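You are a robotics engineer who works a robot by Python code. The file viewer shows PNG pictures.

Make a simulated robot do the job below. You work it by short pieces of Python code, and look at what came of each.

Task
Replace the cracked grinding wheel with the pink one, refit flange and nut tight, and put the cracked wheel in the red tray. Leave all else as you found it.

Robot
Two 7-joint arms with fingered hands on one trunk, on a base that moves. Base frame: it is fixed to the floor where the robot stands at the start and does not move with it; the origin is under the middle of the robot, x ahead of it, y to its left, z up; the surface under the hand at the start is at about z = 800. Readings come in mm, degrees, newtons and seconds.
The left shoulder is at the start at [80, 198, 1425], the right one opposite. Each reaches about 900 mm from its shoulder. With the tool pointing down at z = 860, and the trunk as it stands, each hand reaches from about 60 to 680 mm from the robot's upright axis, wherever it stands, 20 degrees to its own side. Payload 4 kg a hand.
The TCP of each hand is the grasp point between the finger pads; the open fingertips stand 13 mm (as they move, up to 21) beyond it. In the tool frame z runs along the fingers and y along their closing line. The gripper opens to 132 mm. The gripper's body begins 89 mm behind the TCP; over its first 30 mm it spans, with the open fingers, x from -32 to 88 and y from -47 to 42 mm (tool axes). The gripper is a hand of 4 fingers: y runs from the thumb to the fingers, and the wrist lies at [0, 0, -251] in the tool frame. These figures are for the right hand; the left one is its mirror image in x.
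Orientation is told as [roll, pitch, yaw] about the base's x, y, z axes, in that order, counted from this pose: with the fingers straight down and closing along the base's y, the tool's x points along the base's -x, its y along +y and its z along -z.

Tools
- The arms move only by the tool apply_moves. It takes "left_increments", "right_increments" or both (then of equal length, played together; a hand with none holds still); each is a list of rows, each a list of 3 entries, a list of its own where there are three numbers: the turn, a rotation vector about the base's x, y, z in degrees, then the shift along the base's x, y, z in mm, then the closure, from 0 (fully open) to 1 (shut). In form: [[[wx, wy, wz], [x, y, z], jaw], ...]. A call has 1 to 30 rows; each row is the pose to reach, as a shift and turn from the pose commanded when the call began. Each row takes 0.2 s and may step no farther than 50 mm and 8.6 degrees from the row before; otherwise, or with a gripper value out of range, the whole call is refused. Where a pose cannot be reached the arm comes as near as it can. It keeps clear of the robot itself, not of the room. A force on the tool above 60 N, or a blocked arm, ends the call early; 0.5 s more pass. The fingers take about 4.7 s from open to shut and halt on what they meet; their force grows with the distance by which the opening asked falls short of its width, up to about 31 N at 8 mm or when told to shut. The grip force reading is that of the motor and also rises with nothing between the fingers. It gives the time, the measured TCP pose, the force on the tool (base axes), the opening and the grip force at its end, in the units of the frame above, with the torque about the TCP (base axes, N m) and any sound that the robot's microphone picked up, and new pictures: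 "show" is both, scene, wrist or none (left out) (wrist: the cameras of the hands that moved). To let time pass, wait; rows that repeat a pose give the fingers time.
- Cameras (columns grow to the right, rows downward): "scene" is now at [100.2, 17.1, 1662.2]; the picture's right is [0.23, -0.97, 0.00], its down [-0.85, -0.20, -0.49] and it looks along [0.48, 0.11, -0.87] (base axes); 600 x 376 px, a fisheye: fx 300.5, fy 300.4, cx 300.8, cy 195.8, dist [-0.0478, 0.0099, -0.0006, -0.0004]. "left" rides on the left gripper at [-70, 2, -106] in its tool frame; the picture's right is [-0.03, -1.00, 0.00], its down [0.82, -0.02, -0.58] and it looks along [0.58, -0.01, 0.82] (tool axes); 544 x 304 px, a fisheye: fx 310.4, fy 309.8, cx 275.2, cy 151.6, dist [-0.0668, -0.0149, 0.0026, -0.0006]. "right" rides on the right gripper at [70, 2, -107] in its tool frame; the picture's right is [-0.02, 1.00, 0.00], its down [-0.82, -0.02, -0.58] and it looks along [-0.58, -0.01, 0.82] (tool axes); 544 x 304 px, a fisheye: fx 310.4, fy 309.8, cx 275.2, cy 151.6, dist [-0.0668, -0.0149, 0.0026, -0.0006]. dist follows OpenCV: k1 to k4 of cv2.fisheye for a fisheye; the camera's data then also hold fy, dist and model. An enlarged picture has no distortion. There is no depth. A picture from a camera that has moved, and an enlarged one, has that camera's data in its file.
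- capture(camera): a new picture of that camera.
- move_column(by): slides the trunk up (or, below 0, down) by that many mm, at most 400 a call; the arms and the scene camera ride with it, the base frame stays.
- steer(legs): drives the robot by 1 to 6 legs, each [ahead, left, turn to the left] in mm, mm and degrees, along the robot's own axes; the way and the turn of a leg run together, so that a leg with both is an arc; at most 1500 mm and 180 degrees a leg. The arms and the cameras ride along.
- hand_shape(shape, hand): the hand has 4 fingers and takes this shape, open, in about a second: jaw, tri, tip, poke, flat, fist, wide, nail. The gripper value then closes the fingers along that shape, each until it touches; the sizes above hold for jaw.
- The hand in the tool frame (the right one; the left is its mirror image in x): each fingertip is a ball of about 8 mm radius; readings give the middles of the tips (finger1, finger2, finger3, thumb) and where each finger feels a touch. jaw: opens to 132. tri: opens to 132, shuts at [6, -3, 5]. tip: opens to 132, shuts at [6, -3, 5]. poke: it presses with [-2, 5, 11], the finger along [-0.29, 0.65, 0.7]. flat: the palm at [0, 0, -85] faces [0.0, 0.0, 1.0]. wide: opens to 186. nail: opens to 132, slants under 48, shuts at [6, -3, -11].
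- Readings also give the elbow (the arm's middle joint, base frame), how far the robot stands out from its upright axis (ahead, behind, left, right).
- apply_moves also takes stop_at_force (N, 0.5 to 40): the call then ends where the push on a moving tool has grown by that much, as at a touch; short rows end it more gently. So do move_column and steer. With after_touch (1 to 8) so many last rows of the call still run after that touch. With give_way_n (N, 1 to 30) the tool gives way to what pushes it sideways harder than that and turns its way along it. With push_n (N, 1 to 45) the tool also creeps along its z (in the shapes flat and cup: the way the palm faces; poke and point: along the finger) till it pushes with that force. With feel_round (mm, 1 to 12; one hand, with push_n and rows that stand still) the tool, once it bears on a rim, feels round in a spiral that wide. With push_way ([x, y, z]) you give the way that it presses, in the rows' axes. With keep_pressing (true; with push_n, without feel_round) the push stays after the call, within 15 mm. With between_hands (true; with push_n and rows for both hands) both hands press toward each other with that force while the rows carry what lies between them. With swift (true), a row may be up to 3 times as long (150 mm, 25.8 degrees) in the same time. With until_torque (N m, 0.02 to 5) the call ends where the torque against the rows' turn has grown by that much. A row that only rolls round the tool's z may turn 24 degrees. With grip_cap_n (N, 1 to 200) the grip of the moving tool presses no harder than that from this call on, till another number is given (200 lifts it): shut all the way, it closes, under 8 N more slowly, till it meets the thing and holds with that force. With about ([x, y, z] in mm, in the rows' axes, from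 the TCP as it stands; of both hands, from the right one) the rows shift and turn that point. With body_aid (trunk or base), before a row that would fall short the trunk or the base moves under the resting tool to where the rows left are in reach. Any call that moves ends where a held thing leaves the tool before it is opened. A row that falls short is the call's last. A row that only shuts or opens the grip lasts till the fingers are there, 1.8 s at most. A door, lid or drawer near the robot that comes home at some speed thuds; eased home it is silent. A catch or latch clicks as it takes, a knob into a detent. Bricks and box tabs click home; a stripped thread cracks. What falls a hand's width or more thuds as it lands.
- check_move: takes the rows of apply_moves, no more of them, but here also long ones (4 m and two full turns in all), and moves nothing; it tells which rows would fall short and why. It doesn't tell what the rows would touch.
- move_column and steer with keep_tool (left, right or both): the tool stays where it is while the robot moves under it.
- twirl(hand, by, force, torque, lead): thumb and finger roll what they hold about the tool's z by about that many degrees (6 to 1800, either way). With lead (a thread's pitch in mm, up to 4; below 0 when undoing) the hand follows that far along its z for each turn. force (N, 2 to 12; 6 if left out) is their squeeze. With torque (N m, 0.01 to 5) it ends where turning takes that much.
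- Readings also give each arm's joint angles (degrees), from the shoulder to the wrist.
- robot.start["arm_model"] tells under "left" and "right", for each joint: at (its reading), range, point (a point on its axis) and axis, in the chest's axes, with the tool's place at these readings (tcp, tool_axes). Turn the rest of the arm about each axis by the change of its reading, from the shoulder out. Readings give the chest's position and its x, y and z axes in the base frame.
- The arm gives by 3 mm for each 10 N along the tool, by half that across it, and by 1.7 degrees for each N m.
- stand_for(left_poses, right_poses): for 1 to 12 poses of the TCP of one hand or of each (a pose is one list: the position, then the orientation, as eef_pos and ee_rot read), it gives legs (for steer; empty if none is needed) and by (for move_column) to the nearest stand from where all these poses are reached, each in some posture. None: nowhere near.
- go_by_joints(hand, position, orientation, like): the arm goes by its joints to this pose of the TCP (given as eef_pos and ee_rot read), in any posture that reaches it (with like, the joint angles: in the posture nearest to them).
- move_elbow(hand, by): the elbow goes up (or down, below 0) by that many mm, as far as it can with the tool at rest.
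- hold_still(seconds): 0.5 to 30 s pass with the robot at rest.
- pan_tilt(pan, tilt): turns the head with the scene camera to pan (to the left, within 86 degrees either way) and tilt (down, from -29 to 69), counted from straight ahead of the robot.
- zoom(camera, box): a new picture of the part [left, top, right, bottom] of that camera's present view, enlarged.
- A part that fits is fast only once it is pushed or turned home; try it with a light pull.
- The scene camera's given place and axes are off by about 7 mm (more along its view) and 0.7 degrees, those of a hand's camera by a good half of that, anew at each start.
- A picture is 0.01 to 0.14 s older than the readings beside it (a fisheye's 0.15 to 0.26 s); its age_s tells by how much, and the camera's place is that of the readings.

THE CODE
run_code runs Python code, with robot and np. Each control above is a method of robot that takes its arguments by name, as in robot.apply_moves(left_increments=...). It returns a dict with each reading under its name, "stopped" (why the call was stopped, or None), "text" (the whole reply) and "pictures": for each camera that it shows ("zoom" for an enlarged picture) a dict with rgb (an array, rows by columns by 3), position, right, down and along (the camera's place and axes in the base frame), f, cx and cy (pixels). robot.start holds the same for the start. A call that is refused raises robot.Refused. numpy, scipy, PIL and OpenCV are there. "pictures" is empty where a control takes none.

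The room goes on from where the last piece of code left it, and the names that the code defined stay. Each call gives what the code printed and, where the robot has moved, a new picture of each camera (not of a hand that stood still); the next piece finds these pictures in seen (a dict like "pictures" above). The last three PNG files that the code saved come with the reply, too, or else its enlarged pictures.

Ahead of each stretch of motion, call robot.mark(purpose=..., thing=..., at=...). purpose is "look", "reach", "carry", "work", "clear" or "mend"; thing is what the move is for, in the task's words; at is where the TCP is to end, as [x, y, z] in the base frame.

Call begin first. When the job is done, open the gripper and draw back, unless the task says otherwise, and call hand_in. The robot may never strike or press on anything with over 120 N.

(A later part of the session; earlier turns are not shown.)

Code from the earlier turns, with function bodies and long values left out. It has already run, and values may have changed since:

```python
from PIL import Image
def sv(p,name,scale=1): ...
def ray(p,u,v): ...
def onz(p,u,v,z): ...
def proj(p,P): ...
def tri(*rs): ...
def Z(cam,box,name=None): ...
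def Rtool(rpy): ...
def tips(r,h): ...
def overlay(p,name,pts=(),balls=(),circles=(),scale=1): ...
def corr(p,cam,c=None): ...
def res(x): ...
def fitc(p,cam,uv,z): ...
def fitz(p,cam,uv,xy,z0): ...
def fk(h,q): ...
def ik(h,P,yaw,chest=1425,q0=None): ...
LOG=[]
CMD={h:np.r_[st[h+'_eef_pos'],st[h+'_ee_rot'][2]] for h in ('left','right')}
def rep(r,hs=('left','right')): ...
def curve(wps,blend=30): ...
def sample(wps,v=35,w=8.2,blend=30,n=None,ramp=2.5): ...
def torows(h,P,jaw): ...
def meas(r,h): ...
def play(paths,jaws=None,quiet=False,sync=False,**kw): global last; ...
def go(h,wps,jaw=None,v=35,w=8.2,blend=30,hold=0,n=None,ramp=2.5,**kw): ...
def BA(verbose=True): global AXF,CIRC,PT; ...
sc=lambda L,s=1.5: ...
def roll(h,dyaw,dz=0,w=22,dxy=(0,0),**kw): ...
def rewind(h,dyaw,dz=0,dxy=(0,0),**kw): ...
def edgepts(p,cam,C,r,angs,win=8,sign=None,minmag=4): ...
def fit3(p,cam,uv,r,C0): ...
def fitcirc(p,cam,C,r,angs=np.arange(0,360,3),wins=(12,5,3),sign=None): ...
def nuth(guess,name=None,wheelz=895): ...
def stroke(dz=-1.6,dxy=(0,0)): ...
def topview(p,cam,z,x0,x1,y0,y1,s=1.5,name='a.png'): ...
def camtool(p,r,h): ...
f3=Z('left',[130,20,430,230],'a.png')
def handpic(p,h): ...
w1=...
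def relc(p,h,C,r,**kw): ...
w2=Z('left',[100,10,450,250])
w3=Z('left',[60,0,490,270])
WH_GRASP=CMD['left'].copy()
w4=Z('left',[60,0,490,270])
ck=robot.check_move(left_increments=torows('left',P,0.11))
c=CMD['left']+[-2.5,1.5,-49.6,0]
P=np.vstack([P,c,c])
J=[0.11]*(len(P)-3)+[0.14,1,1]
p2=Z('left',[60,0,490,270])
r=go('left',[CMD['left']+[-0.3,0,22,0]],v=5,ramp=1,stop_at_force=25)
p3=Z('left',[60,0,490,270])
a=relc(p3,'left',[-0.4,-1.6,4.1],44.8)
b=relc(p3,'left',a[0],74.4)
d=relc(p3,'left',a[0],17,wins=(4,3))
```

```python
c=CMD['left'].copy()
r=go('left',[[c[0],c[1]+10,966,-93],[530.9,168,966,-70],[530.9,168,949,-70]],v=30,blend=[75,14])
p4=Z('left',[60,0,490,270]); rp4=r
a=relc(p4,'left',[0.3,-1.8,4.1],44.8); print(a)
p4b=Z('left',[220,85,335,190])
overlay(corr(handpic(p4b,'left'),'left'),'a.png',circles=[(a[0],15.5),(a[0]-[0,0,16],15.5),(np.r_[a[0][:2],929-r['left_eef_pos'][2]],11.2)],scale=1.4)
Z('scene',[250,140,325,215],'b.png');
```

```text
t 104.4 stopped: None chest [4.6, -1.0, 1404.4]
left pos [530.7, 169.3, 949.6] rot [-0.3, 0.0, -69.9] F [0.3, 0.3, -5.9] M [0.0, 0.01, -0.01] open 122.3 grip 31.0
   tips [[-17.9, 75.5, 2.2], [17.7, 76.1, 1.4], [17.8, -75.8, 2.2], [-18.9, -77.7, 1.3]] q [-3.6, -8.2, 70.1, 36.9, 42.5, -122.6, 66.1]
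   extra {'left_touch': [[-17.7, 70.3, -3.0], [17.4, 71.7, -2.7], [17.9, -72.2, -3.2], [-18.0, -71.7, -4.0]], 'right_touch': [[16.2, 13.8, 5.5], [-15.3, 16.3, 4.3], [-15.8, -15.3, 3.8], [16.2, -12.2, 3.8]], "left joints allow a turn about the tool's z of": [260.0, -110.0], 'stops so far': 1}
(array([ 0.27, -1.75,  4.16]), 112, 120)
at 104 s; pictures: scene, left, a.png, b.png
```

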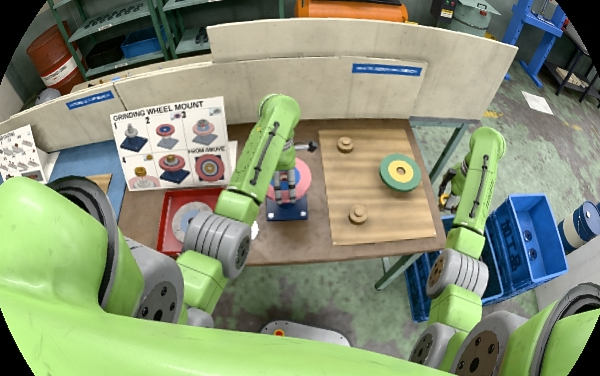

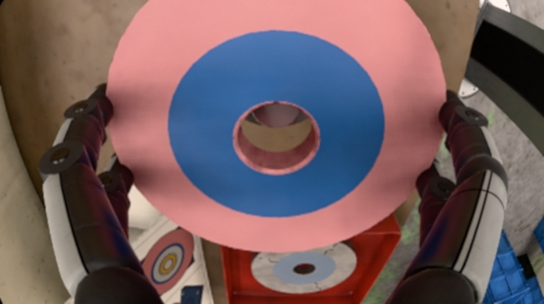

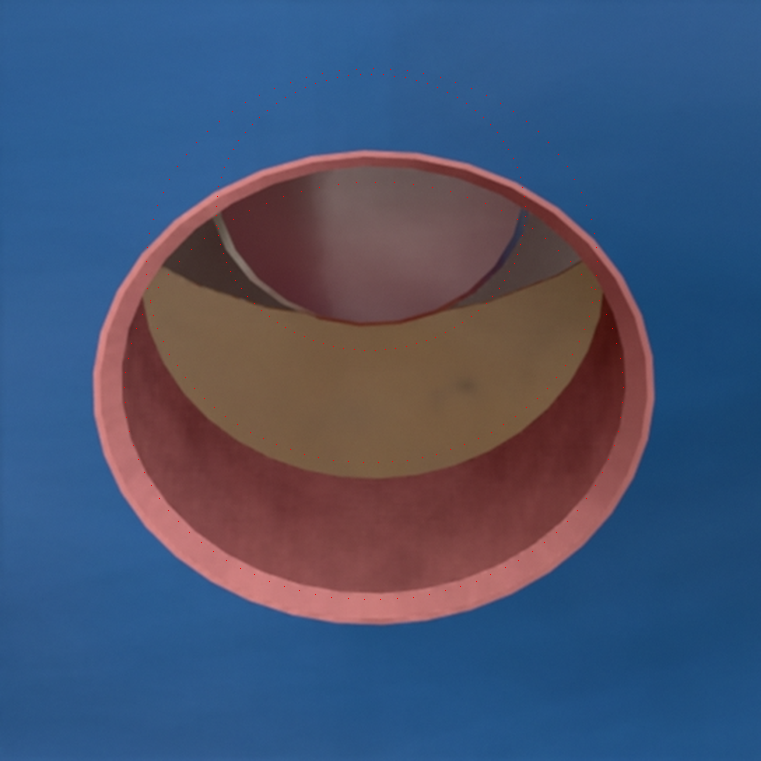

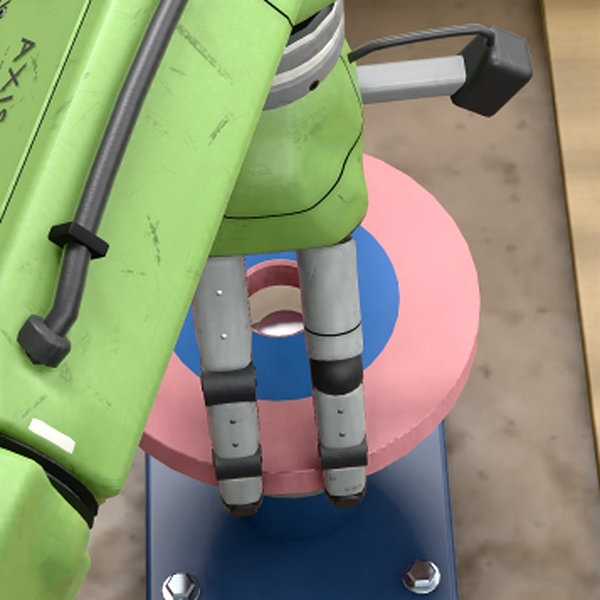

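```python
q=handpic(w2,'left'); uv=sc([(364,610),(511,610),(438,661),(438,563)],1.6)
zr_=fitz(q,'left',uv,np.array([0.05,-0.1]),43); print('spindle top rel',zr_,' above wheel top',zr_[0][0]-9.95)
q=handpic(w4,'left'); uv=sc([(394,476),(478,476),(436,511),(436,440)],1.6); print(fitz(q,'left',uv,np.array([0.05,-0.1]),12))
q=handpic(p4b,'left'); uv=sc([(212,218),(528,212),(370,325),(262,293),(480,291)],1.4)
for z in (-20,-21,-22,-23): print(fitc(q,'left',uv,z))
print(p4b['position']-q['position'], WH_GRASP, [p['position']-handpic(p,'left')['position'] for p in (w1,w2,w3,w4)])
```

```text
spindle top rel (array([41.92, 11.37]), np.float64(0.29651255338546845))  above wheel top 31.96539821729203
(array([ 9.58, 12.29]), np.float64(0.22075433896885582))
(array([  1.38,  -4.36, -20.  ]), np.float64(11.654778209683377), np.float64(0.13356963495513866))
(array([  1.19,  -3.89, -21.  ]), np.float64(11.746030958689927), np.float64(0.13461543747099772))
(array([  0.99,  -3.42, -22.  ]), np.float64(11.837283707696486), np.float64(0.13566123998685642))
(array([  0.8 ,  -2.94, -23.  ]), np.float64(11.928536456703043), np.float64(0.13670704250271534))
[529.91 169.69 948.11] [531.4 166.4 889.5 -70. ] [array([531.36, 167.71, 961.23]), array([531.34, 169.6 , 884.86]), array([530.9 , 167.58, 889.71]), array([531.75, 167.12, 917.18])]
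at 104 s; pictures: none, as the robot has not moved
```

```python
c=CMD['left']+[0.45,-1.25,0,0]
r=go('left',[c+[0,0,-8,0],[c[0],c[1],884,-70]],v=4,ramp=1,blend=2,stop_at_force=10)
p5=Z('left',[100,10,450,250],'a.png'); rp5=r
a=relc(p5,'left',[0.3,-1.8,4.1],44.8); print(a)
```

```text
t 108.5 stopped: stopped in row 18 (left hand): the force on the tool changed by as much as was asked; the commanded pose now lies on the row's line, as far along as the tool got chest [4.8, -1.1, 1404.9]
left pos [531.1, 168.8, 891.3] rot [-0.1, -0.1, -69.9] F [0.2, 1.2, -4.5] M [-0.07, -0.01, -0.01] open 122.3 grip 31.3
   tips [[-17.9, 75.5, 2.2], [17.7, 76.1, 1.4], [18.2, -77.5, 2.3], [-18.4, -78.2, 0.6]] q [-3.6, -5.5, 60.7, 36.5, 36.5, -111.5, 60.1]
   extra {'left_touch': [[-17.5, 71.1, -2.7], [17.0, 69.4, -2.6], [18.2, -71.8, -2.9], [-17.1, -73.3, -4.2]], 'right_touch': [[16.1, 14.8, 5.1], [-14.4, 16.2, 4.0], [-15.3, -14.9, 4.6], [16.3, -13.0, 4.2]], "left joints allow a turn about the tool's z of": [240.0, -120.0], 'stops so far': 1, 'stopped in row 18 (left hand)': "the force on the tool changed by as much as was asked; the commanded pose now lies on the row's line, as far along as the tool got"}
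(array([ 0.04, -1.66,  4.02]), 112, 117)
at 109 s; pictures: scene, left, a.png
```

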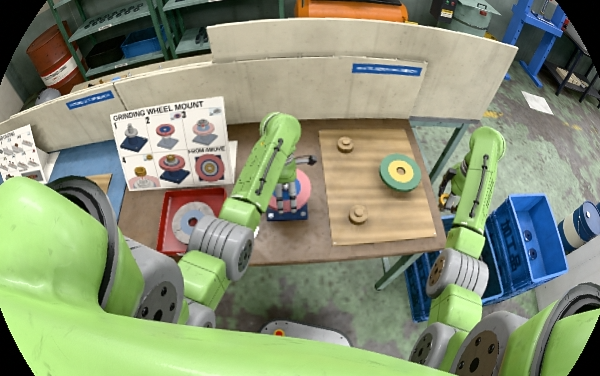

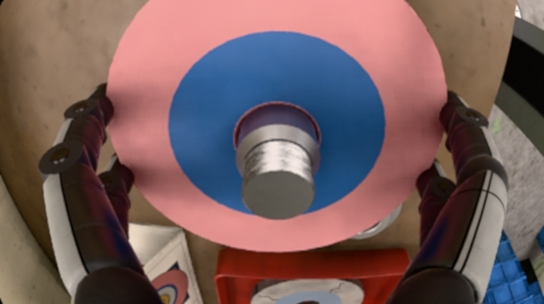

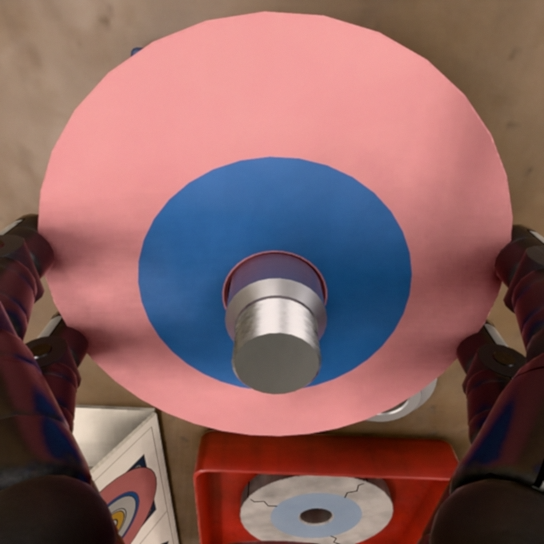

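```python
PK_SET=CMD['left'].copy()
c=CMD['left']+[0,0,-0.8,0]
robot.mark(purpose='clear',thing='pink wheel',at=[531,168,950])
r=play({'left':[c,c]},{'left':[1,0.11]},quiet=True); print(r['left_opening'],r['stopped'],r.get('left_touch'))
p6=Z('left',[100,10,450,250]); rp6=r; a6=relc(p6,'left',[0,-1.7,5],44.8); print('wheel rel',a6,r['left_eef_pos'])
AXL=c[:3]+a6[0]   # spindle axis and wheel top in the left hand's commanded coordinates
if not r['stopped'] and r['left_opening']>155:
    robot.mark(purpose='reach',thing='flange',at=[409,267,822])
    P=sample([c,[c[0],c[1],968,-70],[409,267.5,960,-68],[409,267.5,858,-68]],v=24,blend=[24,50],ramp=2.5)
    i0=np.argmax(P[:,2]>915); J=[0.11 if i<i0 else 1-52/186 for i in range(len(P))]
    r=play({'left':P},{'left':J})
    f7=Z('left',[150,0,400,200]); rf7=r
    b=relc(f7,'left',[0,0,-50],39.5,wins=(12,5,3)); d=relc(f7,'left',b[0]+[0,0,12],24.66,wins=(6,4,3)); print(b,d)
    overlay(corr(handpic(f7,'left'),'left'),'a.png',circles=[(b[0],39.5),(d[0],24.66)],scale=1.6)
    sp6=Z('scene',[260,160,312,212],'b.png')
```

```text
167.0 None None
wheel rel (array([ 0.8 , -0.25,  4.42]), 111, 114) [530.0, 166.3, 890.3]
t 115.1 stopped: None chest [2.7, -0.0, 1404.5]
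left pos [410.1, 265.4, 858.4] rot [0.0, 0.1, -68.1] F [0.2, 0.1, 0.1] M [0.0, 0.01, 0.03] open 52.1 grip 0.1
   tips [[-17.1, 33.4, 6.2], [17.8, 33.9, 5.2], [17.9, -34.0, 4.3], [-18.0, -33.6, 5.0]] q [11.5, -34.9, 69.8, 54.6, 34.7, -108.7, 45.2]
   extra {'right_touch': [[15.9, 14.7, 4.6], [-14.9, 15.0, 4.3], [-16.1, -15.6, 4.3], [16.4, -13.0, 3.4]], "left joints allow a turn about the tool's z of": [220.0, -130.0], 'stops so far': 1}
(array([ -2.69,  -0.27, -51.55]), 99, 109) (array([ -2.38,  -0.56, -38.6 ]), 72, 118)
at 115 s; pictures: scene, left, a.png, b.png
```

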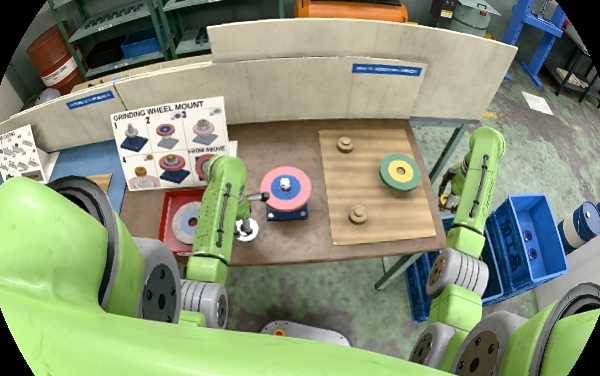

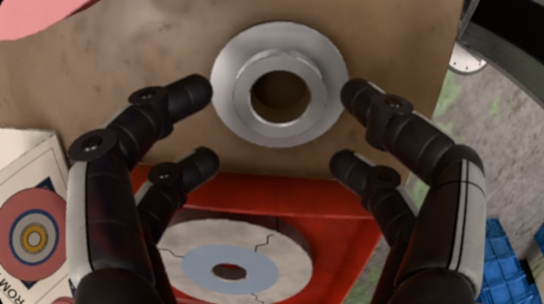

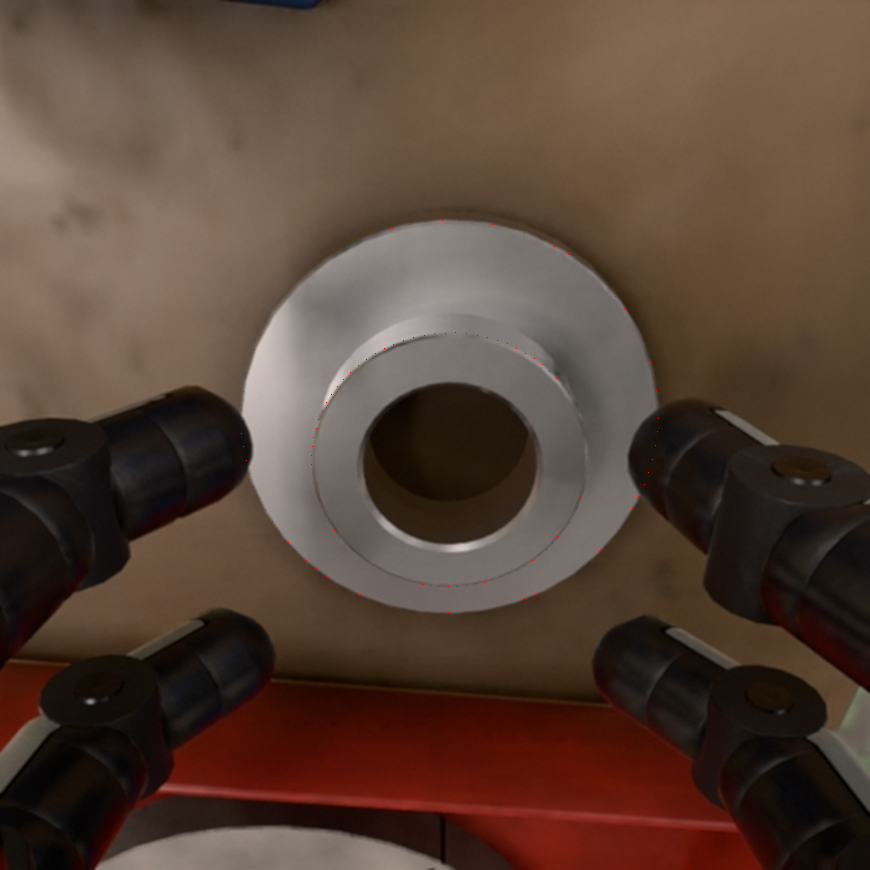

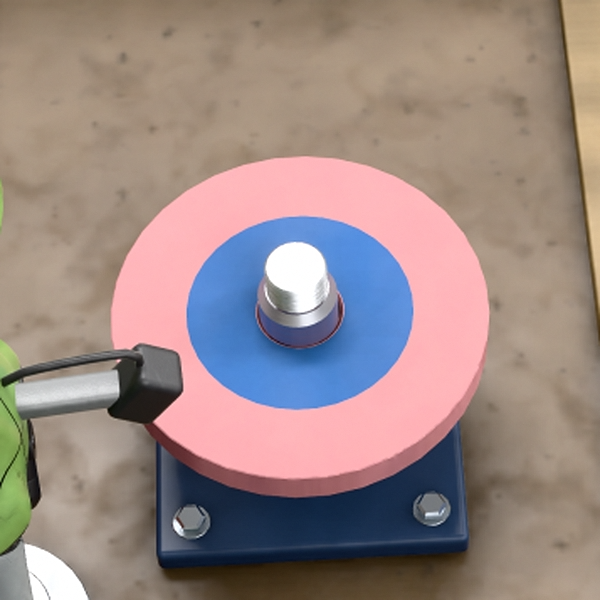

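```python
c=CMD['left']+[-2.3,-0.2,-36.8,0]
r=go('left',[c],v=5,ramp=1,stop_at_force=4)
f8=Z('left',[130,20,430,230]); b=relc(f8,'left',[0,0,-14.5],39.5,wins=(12,5,3)); print(b)
if abs(b[0][2]+14.3)<2.5 and np.hypot(*b[0][:2])<3:
    c=CMD['left']+[b[0][0]*.7,b[0][1]*.7,min(0,b[0][2]+14.3),0]
    r=play({'left':[c,c,c]},{'left':[1-48/186,1,1]})
    f9=Z('left',[130,20,430,230],'a.png'); print(relc(f9,'left',[0,0,-3],24.66,wins=(8,4,3)))
```

```text
t 117.8 stopped: stopped in row 9 (left hand): the force on the tool changed by as much as was asked; the commanded pose now lies on the row's line, as far along as the tool got chest [2.5, -0.3, 1404.5]
left pos [406.5, 265.7, 821.2] rot [0.1, 0.1, -68.1] F [0.0, 0.0, 1.4] M [0.03, -0.04, 0.0] open 51.9 grip 0.0
   tips [[-17.9, 33.4, 4.3], [17.8, 33.9, 5.2], [17.9, -34.0, 4.3], [-18.0, -33.6, 5.0]] q [11.7, -31.9, 64.1, 52.4, 31.4, -101.8, 41.8]
   extra {'left_touch': [[-16.6, 34.7, 14.6], [15.2, 34.4, 15.1], [15.8, -34.7, 15.5], None], 'right_touch': [[15.5, 13.6, 5.3], [-14.8, 16.6, 4.3], [-16.7, -15.1, 4.2], [15.8, -12.4, 3.9]], "left joints allow a turn about the tool's z of": [220.0, -130.0], 'stops so far': 1, 'stopped in row 9 (left hand)': "the force on the tool changed by as much as was asked; the commanded pose now lies on the row's line, as far along as the tool got"}
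(array([ -0.6 ,  -0.25, -14.92]), 82, 94)
t 119.9 stopped: None chest [3.1, 0.2, 1404.5]
left pos [406.7, 264.3, 821.5] rot [0.0, 0.1, -68.1] F [-0.1, 0.1, 0.3] M [-0.01, -0.02, 0.02] open 36.7 grip 21.7
   tips [[-17.3, 21.4, 2.8], [18.2, 21.6, 2.8], [18.1, -23.3, 2.9], [-19.6, -23.0, 3.0]] q [11.5, -31.9, 64.1, 52.3, 31.4, -101.7, 41.9]
   extra {'left_mean force': [-0.13, 0.08, 0.33], 'left_touch': [[-15.0, 19.4, 2.5], [15.6, 18.3, 3.3], [15.1, -19.4, 3.7], [-16.0, -21.2, 2.3]], 'right_mean force': [0.2, -0.06, -1.23], 'right_touch': [[16.2, 14.3, 5.3], [-15.4, 15.8, 4.8], [-15.7, -15.8, 4.3], [16.3, -14.1, 4.1]], "left joints allow a turn about the tool's z of": [220.0, -130.0], 'stops so far': 1}
(array([-0.42, -0.53, -2.43]), 67, 90)
at 120 s; pictures: scene, left, a.png
```

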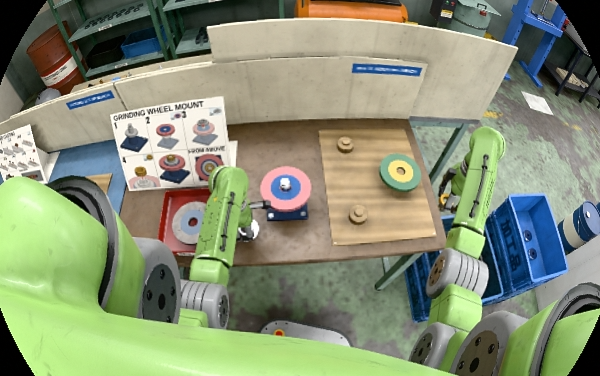

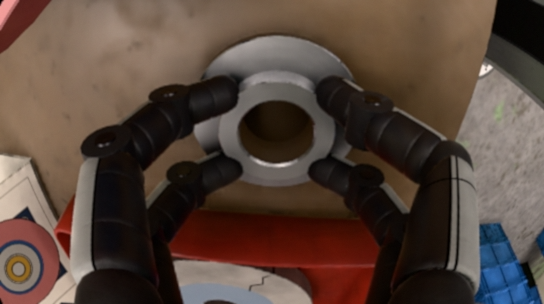

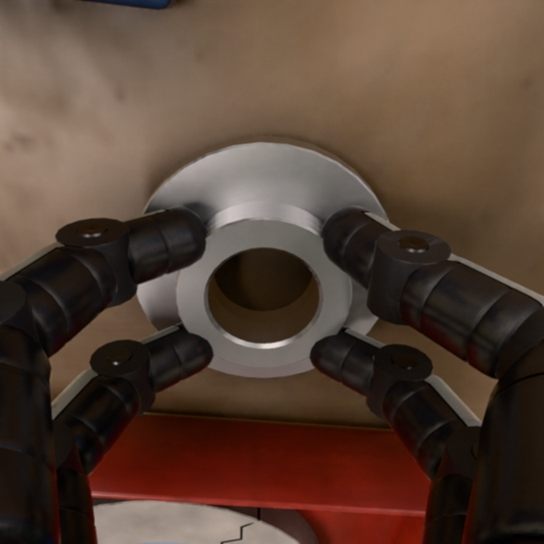

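```python
c=CMD['left'].copy()
P=np.vstack([c+[0,0,2,0],c+[0,0,7,0],sample([c+[0,0,12,0],[c[0]+14,c[1]-8,972,-68],[531.3,167.3,972,-70],[531.3,167.3,956,-70]],v=30,blend=[55,14],ramp=2)])
ck=robot.check_move(left_increments=torows('left',P,1)); print(len(P),ck['text'])
if ck['text'].startswith('every'):
    robot.mark(purpose='carry',thing='flange',at=[531.3,167,917])
    r=play({'left':P})
    f10=Z('left',[130,0,430,220]); rf10=r
    hb=relc(f10,'left',[-0.4,-0.5,-2.5],24.66,wins=(6,4,3)); wl=relc(f10,'left',[0,0,-61],74.4); print('hub',hb,'wheel',wl)
    overlay(corr(handpic(f10,'left'),'left'),'a.png',circles=[(hb[0],24.66),(wl[0],74.4),(wl[0]+[0,0,31],12)],scale=1.8)
```

```text
14 every row is in reach
left fingertips at the last pose, as now bent (base frame): [[559.0, 157.0, 954.0], [546.0, 191.0, 954.0], [504.0, 175.0, 954.0], [517.0, 141.0, 954.0]]
t 123.2 stopped: None chest [3.0, -1.6, 1405.3]
left pos [531.6, 165.4, 956.0] rot [-0.1, -0.1, -69.9] F [-1.0, -1.1, -5.0] M [0.05, -0.04, 0.0] open 35.8 grip 31.0
   tips [[-17.3, 21.4, 2.8], [18.5, 21.8, 3.0], [19.0, -22.3, 3.1], [-19.4, -22.1, 3.4]] q [-4.0, -8.4, 72.9, 34.4, 42.4, -122.4, 66.3]
   extra {'left_touch': [[-15.4, 18.2, 4.1], [15.2, 17.9, 3.8], [14.8, -18.8, 4.1], [-17.1, -18.1, 3.4]], 'right_touch': [[16.4, 14.2, 5.0], [-16.2, 16.3, 3.7], [-15.3, -15.3, 4.7], [15.8, -12.9, 3.9]], "left joints allow a turn about the tool's z of": [260.0, -110.0], 'stops so far': 1}
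hub (array([-0.75,  0.62, -2.97]), 68, 86) wheel (array([ -1.05,  -0.18, -62.23]), 71, 93)
at 123 s; pictures: scene, left, a.png
```

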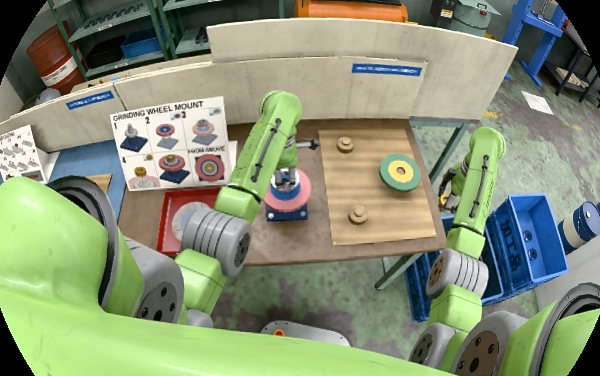

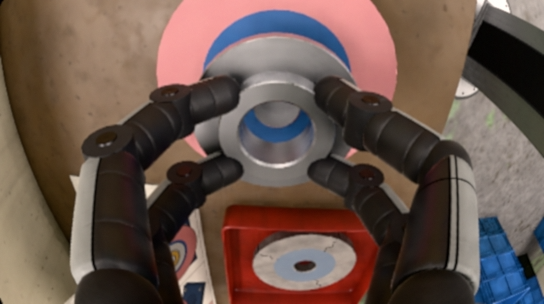

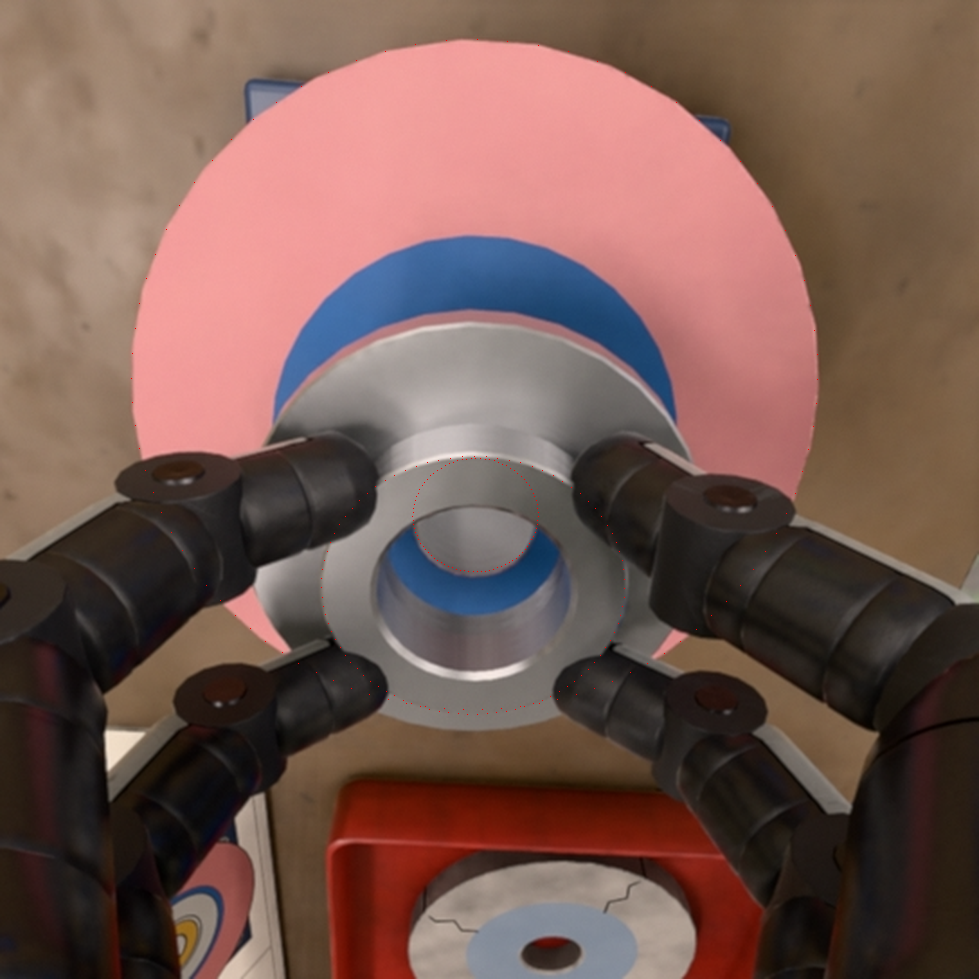

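```python
c=CMD['left']+[-0.2,0,0,0]
r=go('left',[[c[0],c[1],911,-70]],v=4,ramp=1,stop_at_force=10)
f11=Z('left',[130,20,430,230]); rf11=r
hb=relc(f11,'left',[-0.6,0,-2.8],24.66,wins=(6,4,3)); wl=relc(f11,'left',[0,0,-22],74.4); print('hub',hb,'wheel',wl)
Image.fromarray(np.hstack([f3['rgb'],f11['rgb']])).save('a.png')
```

```text
t 126.7 stopped: stopped in row 13 (left hand): the force on the tool changed by as much as was asked; the commanded pose now lies on the row's line, as far along as the tool got chest [3.0, -1.5, 1405.2]
left pos [531.8, 166.8, 916.1] rot [0.1, 0.2, -69.9] F [-0.5, 2.0, -1.4] M [0.03, -0.02, 0.0] open 35.8 grip 30.7
   tips [[-17.3, 21.4, 2.8], [18.5, 21.8, 3.0], [19.0, -22.3, 3.1], [-19.4, -22.1, 3.4]] q [-4.1, -6.9, 66.5, 34.5, 38.0, -115.2, 62.4]
   extra {'left_touch': [[-15.5, 19.1, 3.4], [15.3, 19.5, 3.5], [15.1, -18.8, 4.5], [-16.0, -19.4, 2.2]], 'right_touch': [[16.8, 14.0, 4.2], [-15.0, 16.1, 4.0], [-16.9, -15.0, 4.3], [15.6, -12.5, 3.8]], "left joints allow a turn about the tool's z of": [240.0, -110.0], 'stops so far': 1, 'stopped in row 13 (left hand)': "the force on the tool changed by as much as was asked; the commanded pose now lies on the row's line, as far along as the tool got"}
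hub (array([-0.77,  0.86, -3.19]), 67, 90) wheel (array([ -0.32,  -0.56, -21.94]), 76, 85)
at 127 s; pictures: scene, left, a.png
```

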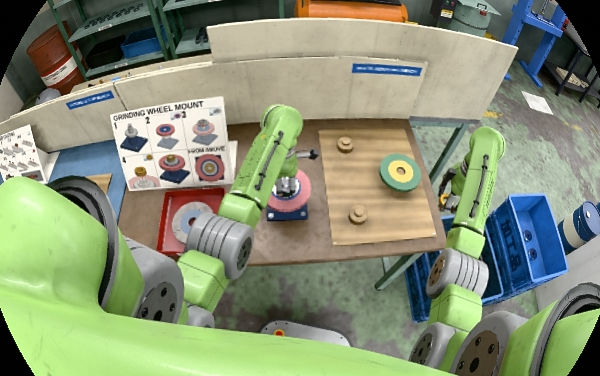

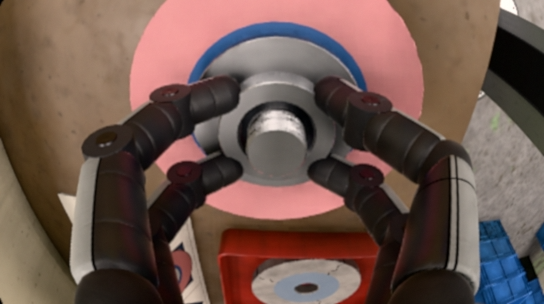

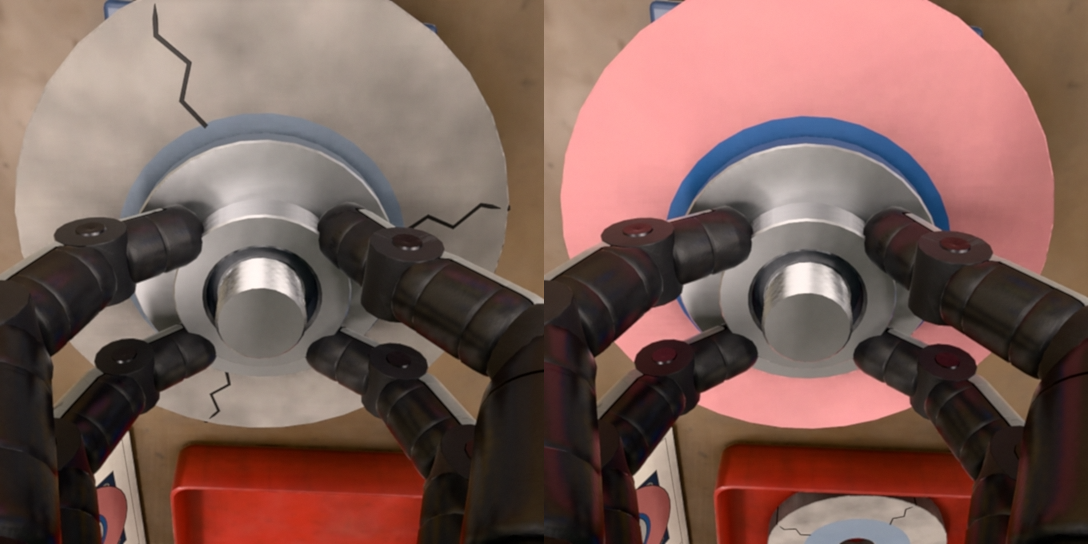

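```python
c=CMD['left']+[0,0,-0.3,0]
PR=sample([CMD['right'],[531.5,166.2,972,140],[531.5,166.2,951,140]],v=40,blend=20,ramp=3)
PL=sample([c,[c[0],c[1],975,-70],[455,385,990,-20]],v=38,blend=28,ramp=2.5)
n=len(PR)+3; PR=np.vstack([CMD['right']]*3+[PR]); PL=np.vstack([PL]+[PL[-1]]*(n-len(PL)))
print(n,np.hypot(*(PR-PL)[:,:2].T).round())
ck=robot.check_move(left_increments=torows('left',PL,1-52/186),right_increments=torows('right',PR,1)); print(ck['text'])
if ck['text'].startswith('every'):
    robot.mark(purpose='clear',thing='flange',at=[455,385,990])
    r=play({'left':[c,c]},{'left':[1,1-54/186]},quiet=True); print(r['left_opening'],r['stopped'],r.get('left_touch'))
    if not r['stopped'] and r['left_opening']>48:
        robot.mark(purpose='carry',thing='nut',at=[531.5,166.2,935])
        r=play({'right':PR,'left':PL})
        m1=Z('right',[120,0,420,220]); rm1=r
        nt=relc(m1,'right',[0.3,-0.3,1.6],21.67,sign=(-.7,0,.7)); wl=relc(m1,'right',[0,0,-57],74.4); print('nut',nt,'wheel',wl)
        overlay(corr(handpic(m1,'right'),'right'),'a.png',circles=[(nt[0],21.67),(wl[0],74.4),(wl[0]+[0,0,31],12)],scale=1.8)
        Z('scene',[260,160,312,212],'b.png');
```

```text
19 [467. 467. 483. 512. 530. 536. 536. 534. 519. 490. 453. 417. 380. 344.
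 308. 272. 243. 232. 232.]
every row is in reach
left fingertips at the last pose, as now bent (base frame): [[479.0, 399.0, 987.0], [445.0, 410.0, 987.0], [430.0, 370.0, 987.0], [465.0, 357.0, 987.0]]
right fingertips at the last pose, as now bent (base frame): [[535.0, 139.0, 945.0], [506.0, 162.0, 946.0], [530.0, 190.0, 946.0], [557.0, 165.0, 946.0]]
54.0 None [[-12.7, 35.5, 14.4], [14.0, 35.7, 14.5], [15.6, -37.3, 13.9], [-15.1, -36.2, 13.0]]
t 130.1 stopped: stopped in row 3 (left hand): the held thing left the tool; the commanded pose is now the measured one chest [2.2, 0.3, 1404.8]
right pos [551.3, -302.4, 973.8] rot [0.0, -0.2, 89.9] F [-0.3, 0.0, -0.5] M [-0.03, 0.0, 0.03] open 23.5 grip 31.0
   tips [[17.6, 17.6, 4.7], [-18.2, 19.1, 3.8], [-18.5, -18.2, 4.4], [18.5, -16.2, 3.9]] q [12.5, 7.2, 46.9, 53.5, 52.2, -137.3, -140.5]
left pos [526.5, 174.6, 961.1] rot [0.1, 0.1, -68.1] F [-1.5, -0.4, 1.1] M [0.0, -0.03, 0.0] open 54.2 grip 0.0
   tips [[-18.4, 33.2, 5.6], [17.8, 35.5, 4.7], [17.0, -34.8, 4.1], [-18.5, -34.8, 5.0]] q [-2.8, -9.9, 75.1, 34.0, 42.6, -123.0, 67.4]
   extra {'right_touch': [[15.4, 14.5, 5.2], [-14.8, 16.1, 4.0], [-16.5, -15.2, 4.1], [16.2, -13.4, 4.2]], "left joints allow a turn about the tool's z of": [260.0, -110.0], "right joints allow a turn about the tool's z of": [330.0, -40.0], 'stops so far': 1, 'stopped in row 3 (left hand)': 'the held thing left the tool; the commanded pose is now the measured one'}
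nut (array([-0.23,  0.93,  2.68]), 99, 108) wheel (array([ -1.65,  -0.51, -53.99]), 12, 34)
at 130 s; pictures: scene, left, a.png, b.png
```

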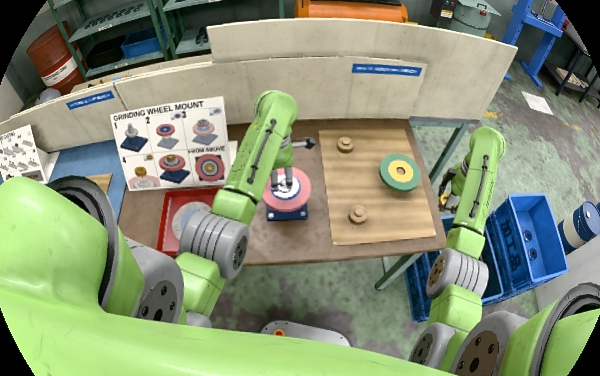

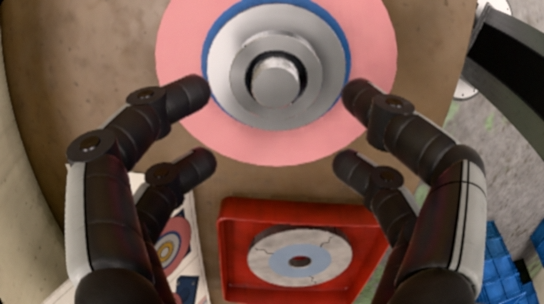

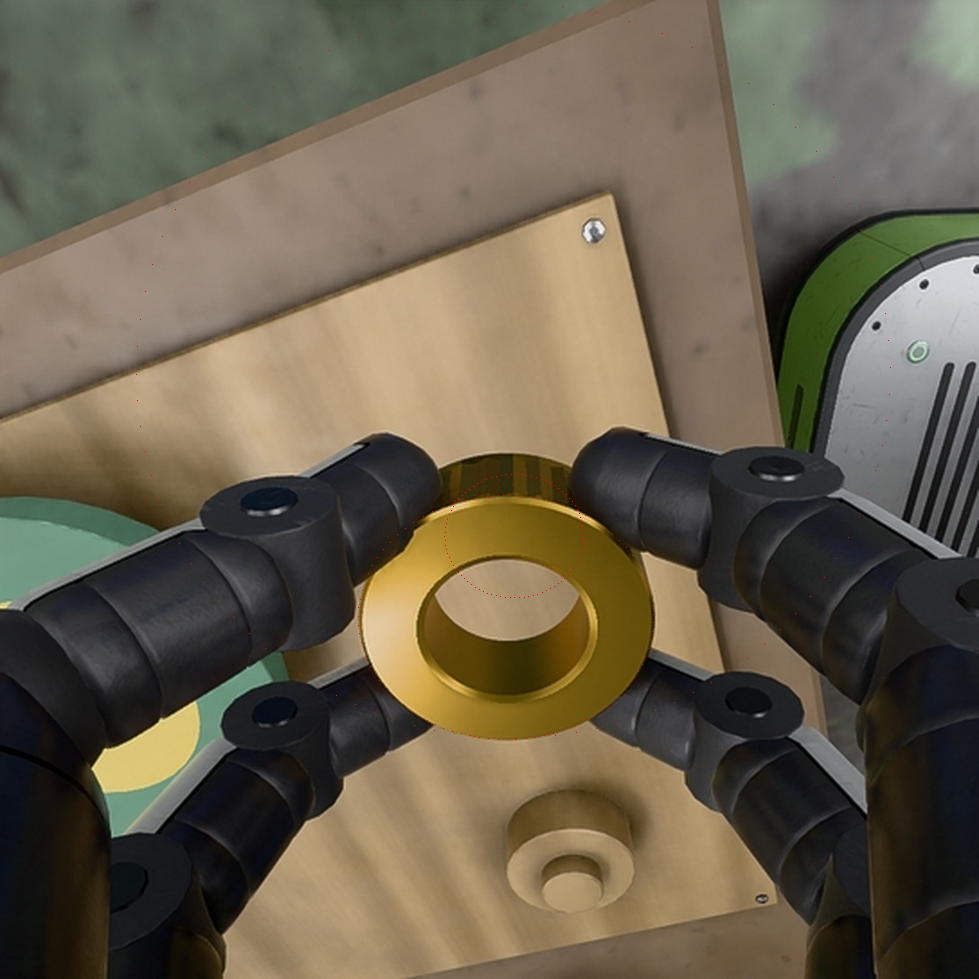

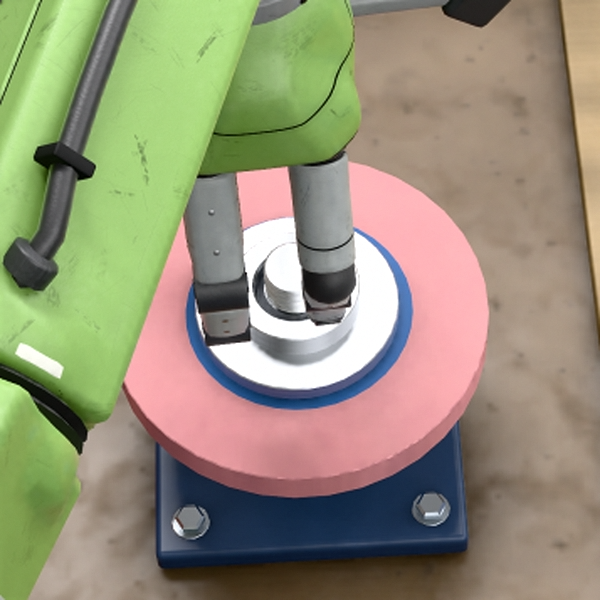

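```python
f12=Z('left',[150,0,400,200],'c.png')
wl=relc(f12,'left',[4.5,-8,-66],74.4); fl=relc(f12,'left',wl[0]+[0,0,8.2],39.5,wins=(6,4,3)); print('flange above wheel',fl[0]-wl[0],'(start: 8.25)')
rp=np.mean([x['right_eef_pos'] for x in LOG[-25:]],0); print(rp)
CMD['right']=np.r_[rp,89.9]
PR=sample([CMD['right'],[531.5,166.2,972,140],[531.5,166.2,950,140]],v=40,blend=20,ramp=3)
PL=sample([CMD['left'],[455,385,990,-20]],v=38,ramp=2.5); PL=np.vstack([PL]+[PL[-1]]*(len(PR)-len(PL)))
print(np.hypot(*(PR-PL)[:,:2].T).round())
robot.mark(purpose='carry',thing='nut',at=[531.5,166.2,935])
r=play({'right':PR,'left':PL})
if not r['stopped']:
    m1=Z('right',[120,0,420,220]); rm1=r
    nt=relc(m1,'right',[0.3,-0.3,2.2],21.67,sign=(-.7,0,.7)); wl=relc(m1,'right',[0,0,-56],74.4); print('nut',nt,'wheel',wl)
    overlay(corr(handpic(m1,'right'),'right'),'a.png',circles=[(nt[0],21.67),(wl[0],74.4),(wl[0]+[0,0,31],12)],scale=1.8)
    Z('scene',[260,160,312,212],'b.png');
```

```text
flange above wheel [-0.28  0.44  8.51] (start: 8.25)
[ 550.97 -301.05  973.46]
[477. 478. 479. 475. 471. 468. 463. 447. 417. 380. 344. 308. 271. 242.
 232. 232.]
t 134.6 stopped: None chest [3.9, 2.3, 1403.8]
right pos [531.6, 164.7, 951.1] rot [0.2, -0.2, 140.1] F [-0.5, 0.3, -1.3] M [-0.01, -0.01, -0.01] open 23.5 grip 31.1
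   tips [[17.6, 17.6, 4.7], [-18.2, 19.1, 3.8], [-18.5, -18.2, 4.4], [18.5, -16.2, 3.9]] q [-38.7, 38.9, 21.4, 32.9, 38.0, -114.1, -153.8]
left pos [454.5, 385.1, 990.7] rot [-0.3, 0.1, -20.1] F [0.3, 0.2, 0.1] M [-0.02, 0.04, 0.01] open 54.2 grip 0.0
   tips [[-19.1, 34.9, 5.1], [17.8, 35.5, 4.7], [17.0, -34.8, 4.1], [-18.5, -34.8, 5.0]] q [26.5, -19.7, 85.9, 36.4, 46.5, -128.9, 89.8]
   extra {'right_touch': [[15.2, 14.2, 4.7], [-15.5, 15.6, 4.1], [-15.4, -14.5, 3.5], [16.2, -11.6, 4.8]], "left joints allow a turn about the tool's z of": [290.0, -80.0], "right joints allow a turn about the tool's z of": [330.0, -20.0], 'stops so far': 1}
nut (array([-0.99,  0.51,  2.48]), 95, 111) wheel (array([ -0.96,   0.04, -56.07]), 75, 93)
at 135 s; pictures: scene, right, left, c.png, a.png, b.png
```

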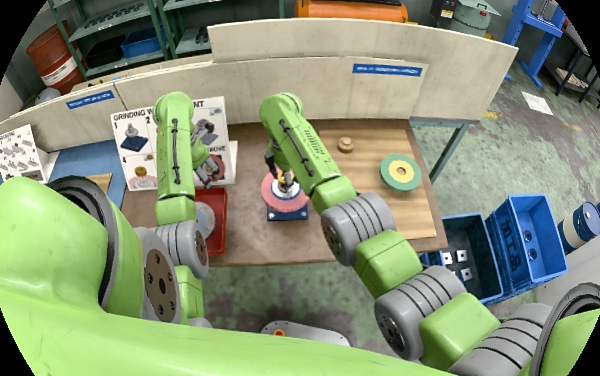

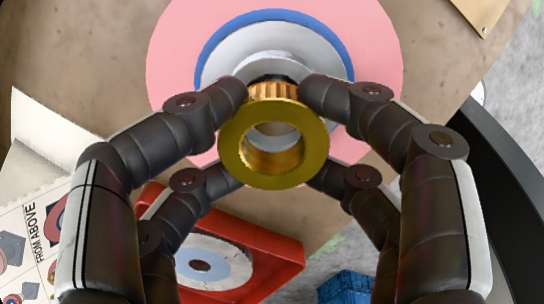

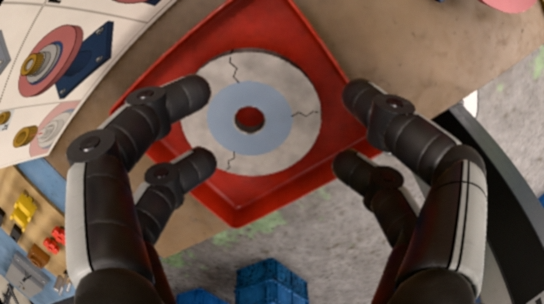

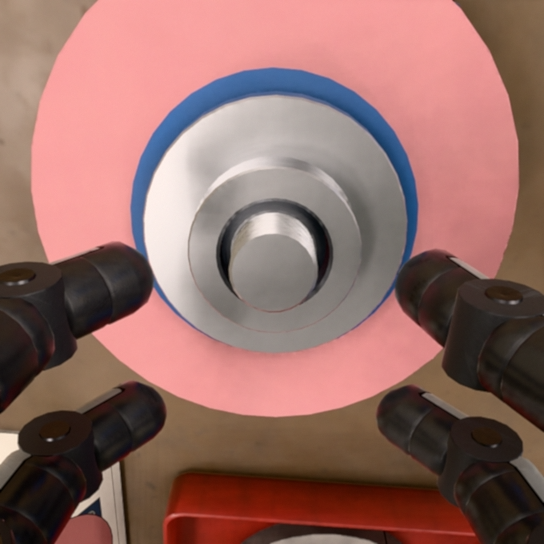

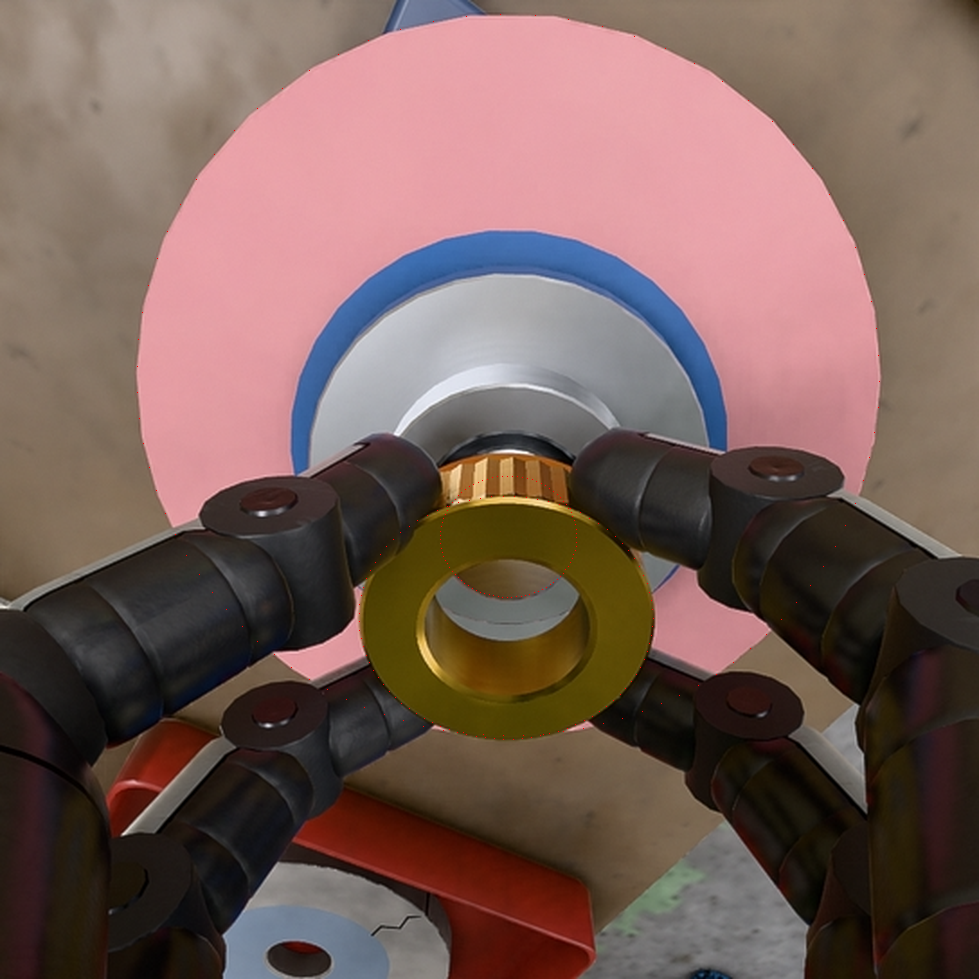

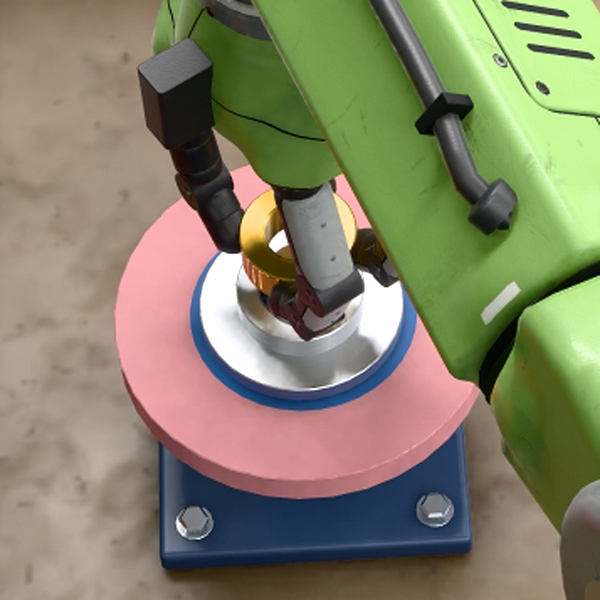

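```python
c=CMD['right']+[0.2,-0.4,0,0]
r=go('right',[c+[0,0,-6,0],c+[0,0,-21,0]],v=2.2,ramp=0.7,blend=1,stop_at_force=5)
def nuth(guess,name='a.png',top=2.2):
    p=Z('right',[120,20,420,230])
    b=relc(p,'right',[0,0,top],21.67,sign=(-.3,-.3,.9)); a=relc(p,'right',b[0]-[0,0,guess],74.4)
    if name: overlay(corr(handpic(p,'right'),'right'),name,circles=[(a[0],74.4),(b[0],21.67)],scale=1.5)
    print('wheel',a,'nut',b,'rel',b[0]-a[0]); return (b[0]-a[0])[2],b[0],p
h,nb,pp=nuth(43)
```

```text
t 137.2 stopped: stopped in row 10 (right hand): the force on the tool changed by as much as was asked; the commanded pose now lies on the row's line, as far along as the tool got chest [5.3, 3.6, 1405.3]
right pos [532.5, 166.2, 934.3] rot [0.0, -0.5, 140.3] F [1.0, 2.8, -2.0] M [0.06, 0.03, 0.05] open 23.2 grip 31.0
   tips [[18.5, 16.9, 5.5], [-18.2, 19.1, 3.8], [-17.9, -18.2, 5.8], [18.5, -16.2, 3.9]] q [-38.6, 40.4, 18.3, 32.0, 36.1, -110.4, -155.8]
   extra {'right_touch': [[16.2, 14.3, 5.2], [-14.9, 16.0, 3.9], [-15.6, -14.7, 5.4], [16.1, -12.5, 4.4]], "right joints allow a turn about the tool's z of": [330.0, -10.0], 'stops so far': 1, 'stopped in row 10 (right hand)': "the force on the tool changed by as much as was asked; the commanded pose now lies on the row's line, as far along as the tool got"}
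wheel (array([ -0.98,   0.32, -39.86]), 65, 73) nut (array([-0.68,  0.3 ,  2.92]), 99, 102) rel [ 0.29 -0.02 42.78]
at 137 s; pictures: scene, right, a.png
```

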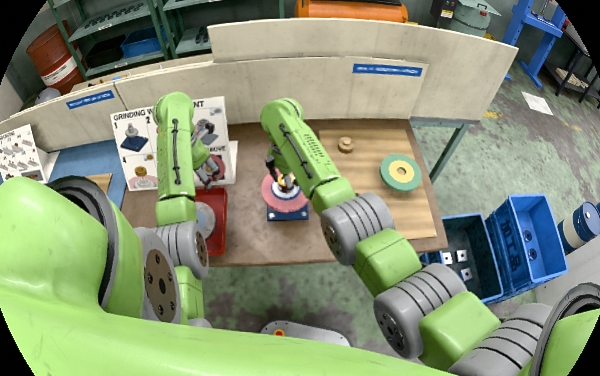

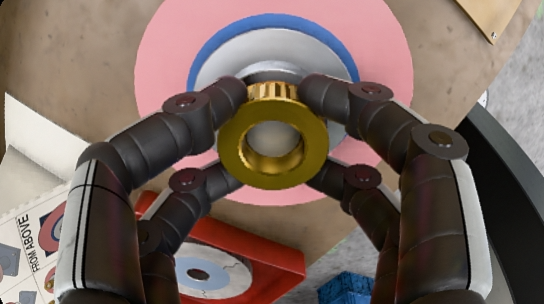

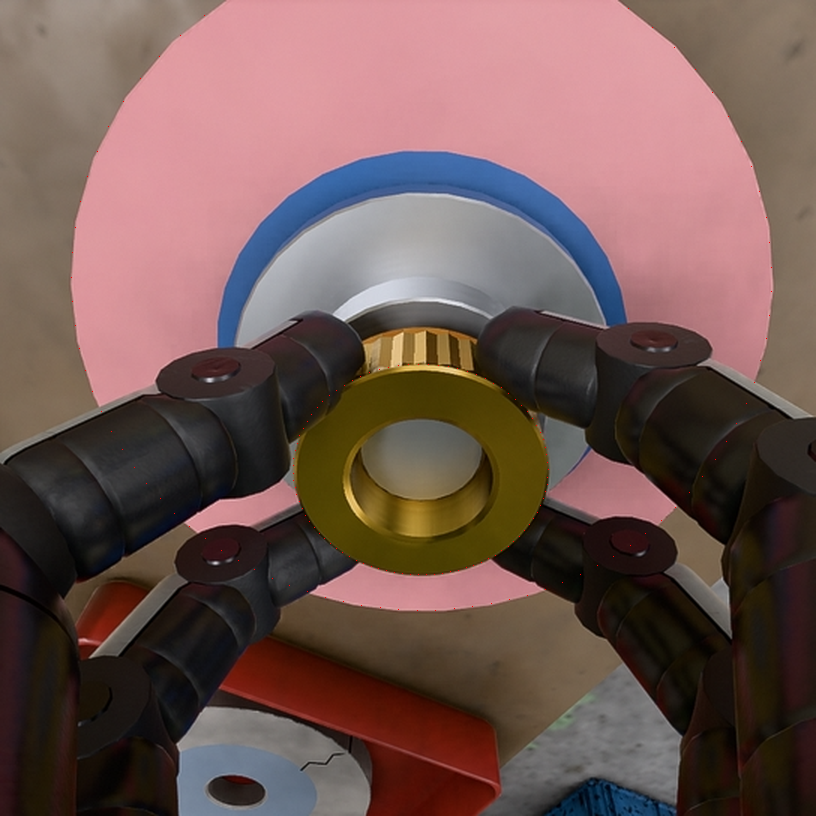

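```python
robot.mark(purpose='work',thing='nut',at=[531.7,166.2,928])
c=CMD['right'].copy(); c1=c+[0.2,0.5,-1.4,0]
P=np.vstack([c1,sample([c1,c1+[-0.4,0,-1.25,-300]],w=17,ramp=2.5)])
r=play({'right':P},until_torque=0.45)
H2=[42.78]; h,nb,pp=nuth(41.5); H2.append(h)
```

```text
t 142.1 stopped: None chest [3.9, 3.5, 1404.6]
right pos [530.8, 166.7, 933.3] rot [0.0, -0.4, -160.0] F [0.1, 1.5, 2.3] M [0.0, 0.02, 0.03] open 23.0 grip 30.8
   tips [[18.5, 16.9, 5.5], [-18.2, 19.1, 3.8], [-18.0, -18.0, 4.8], [18.5, -16.2, 3.9]] q [-38.8, 43.1, 34.6, 0.9, 28.4, -94.3, 137.1]
   extra {'right_touch': [[15.0, 13.8, 5.6], [-15.4, 15.4, 3.8], [-15.3, -14.8, 4.2], [16.4, -12.6, 4.0]], "right joints allow a turn about the tool's z of": [30.0, -310.0], 'stops so far': 1}
wheel (array([ -0.99,  -1.17, -38.46]), 67, 74) nut (array([-0.62, -0.55,  3.23]), 95, 106) rel [ 0.37  0.62 41.68]
at 142 s; pictures: scene, right, a.png
```

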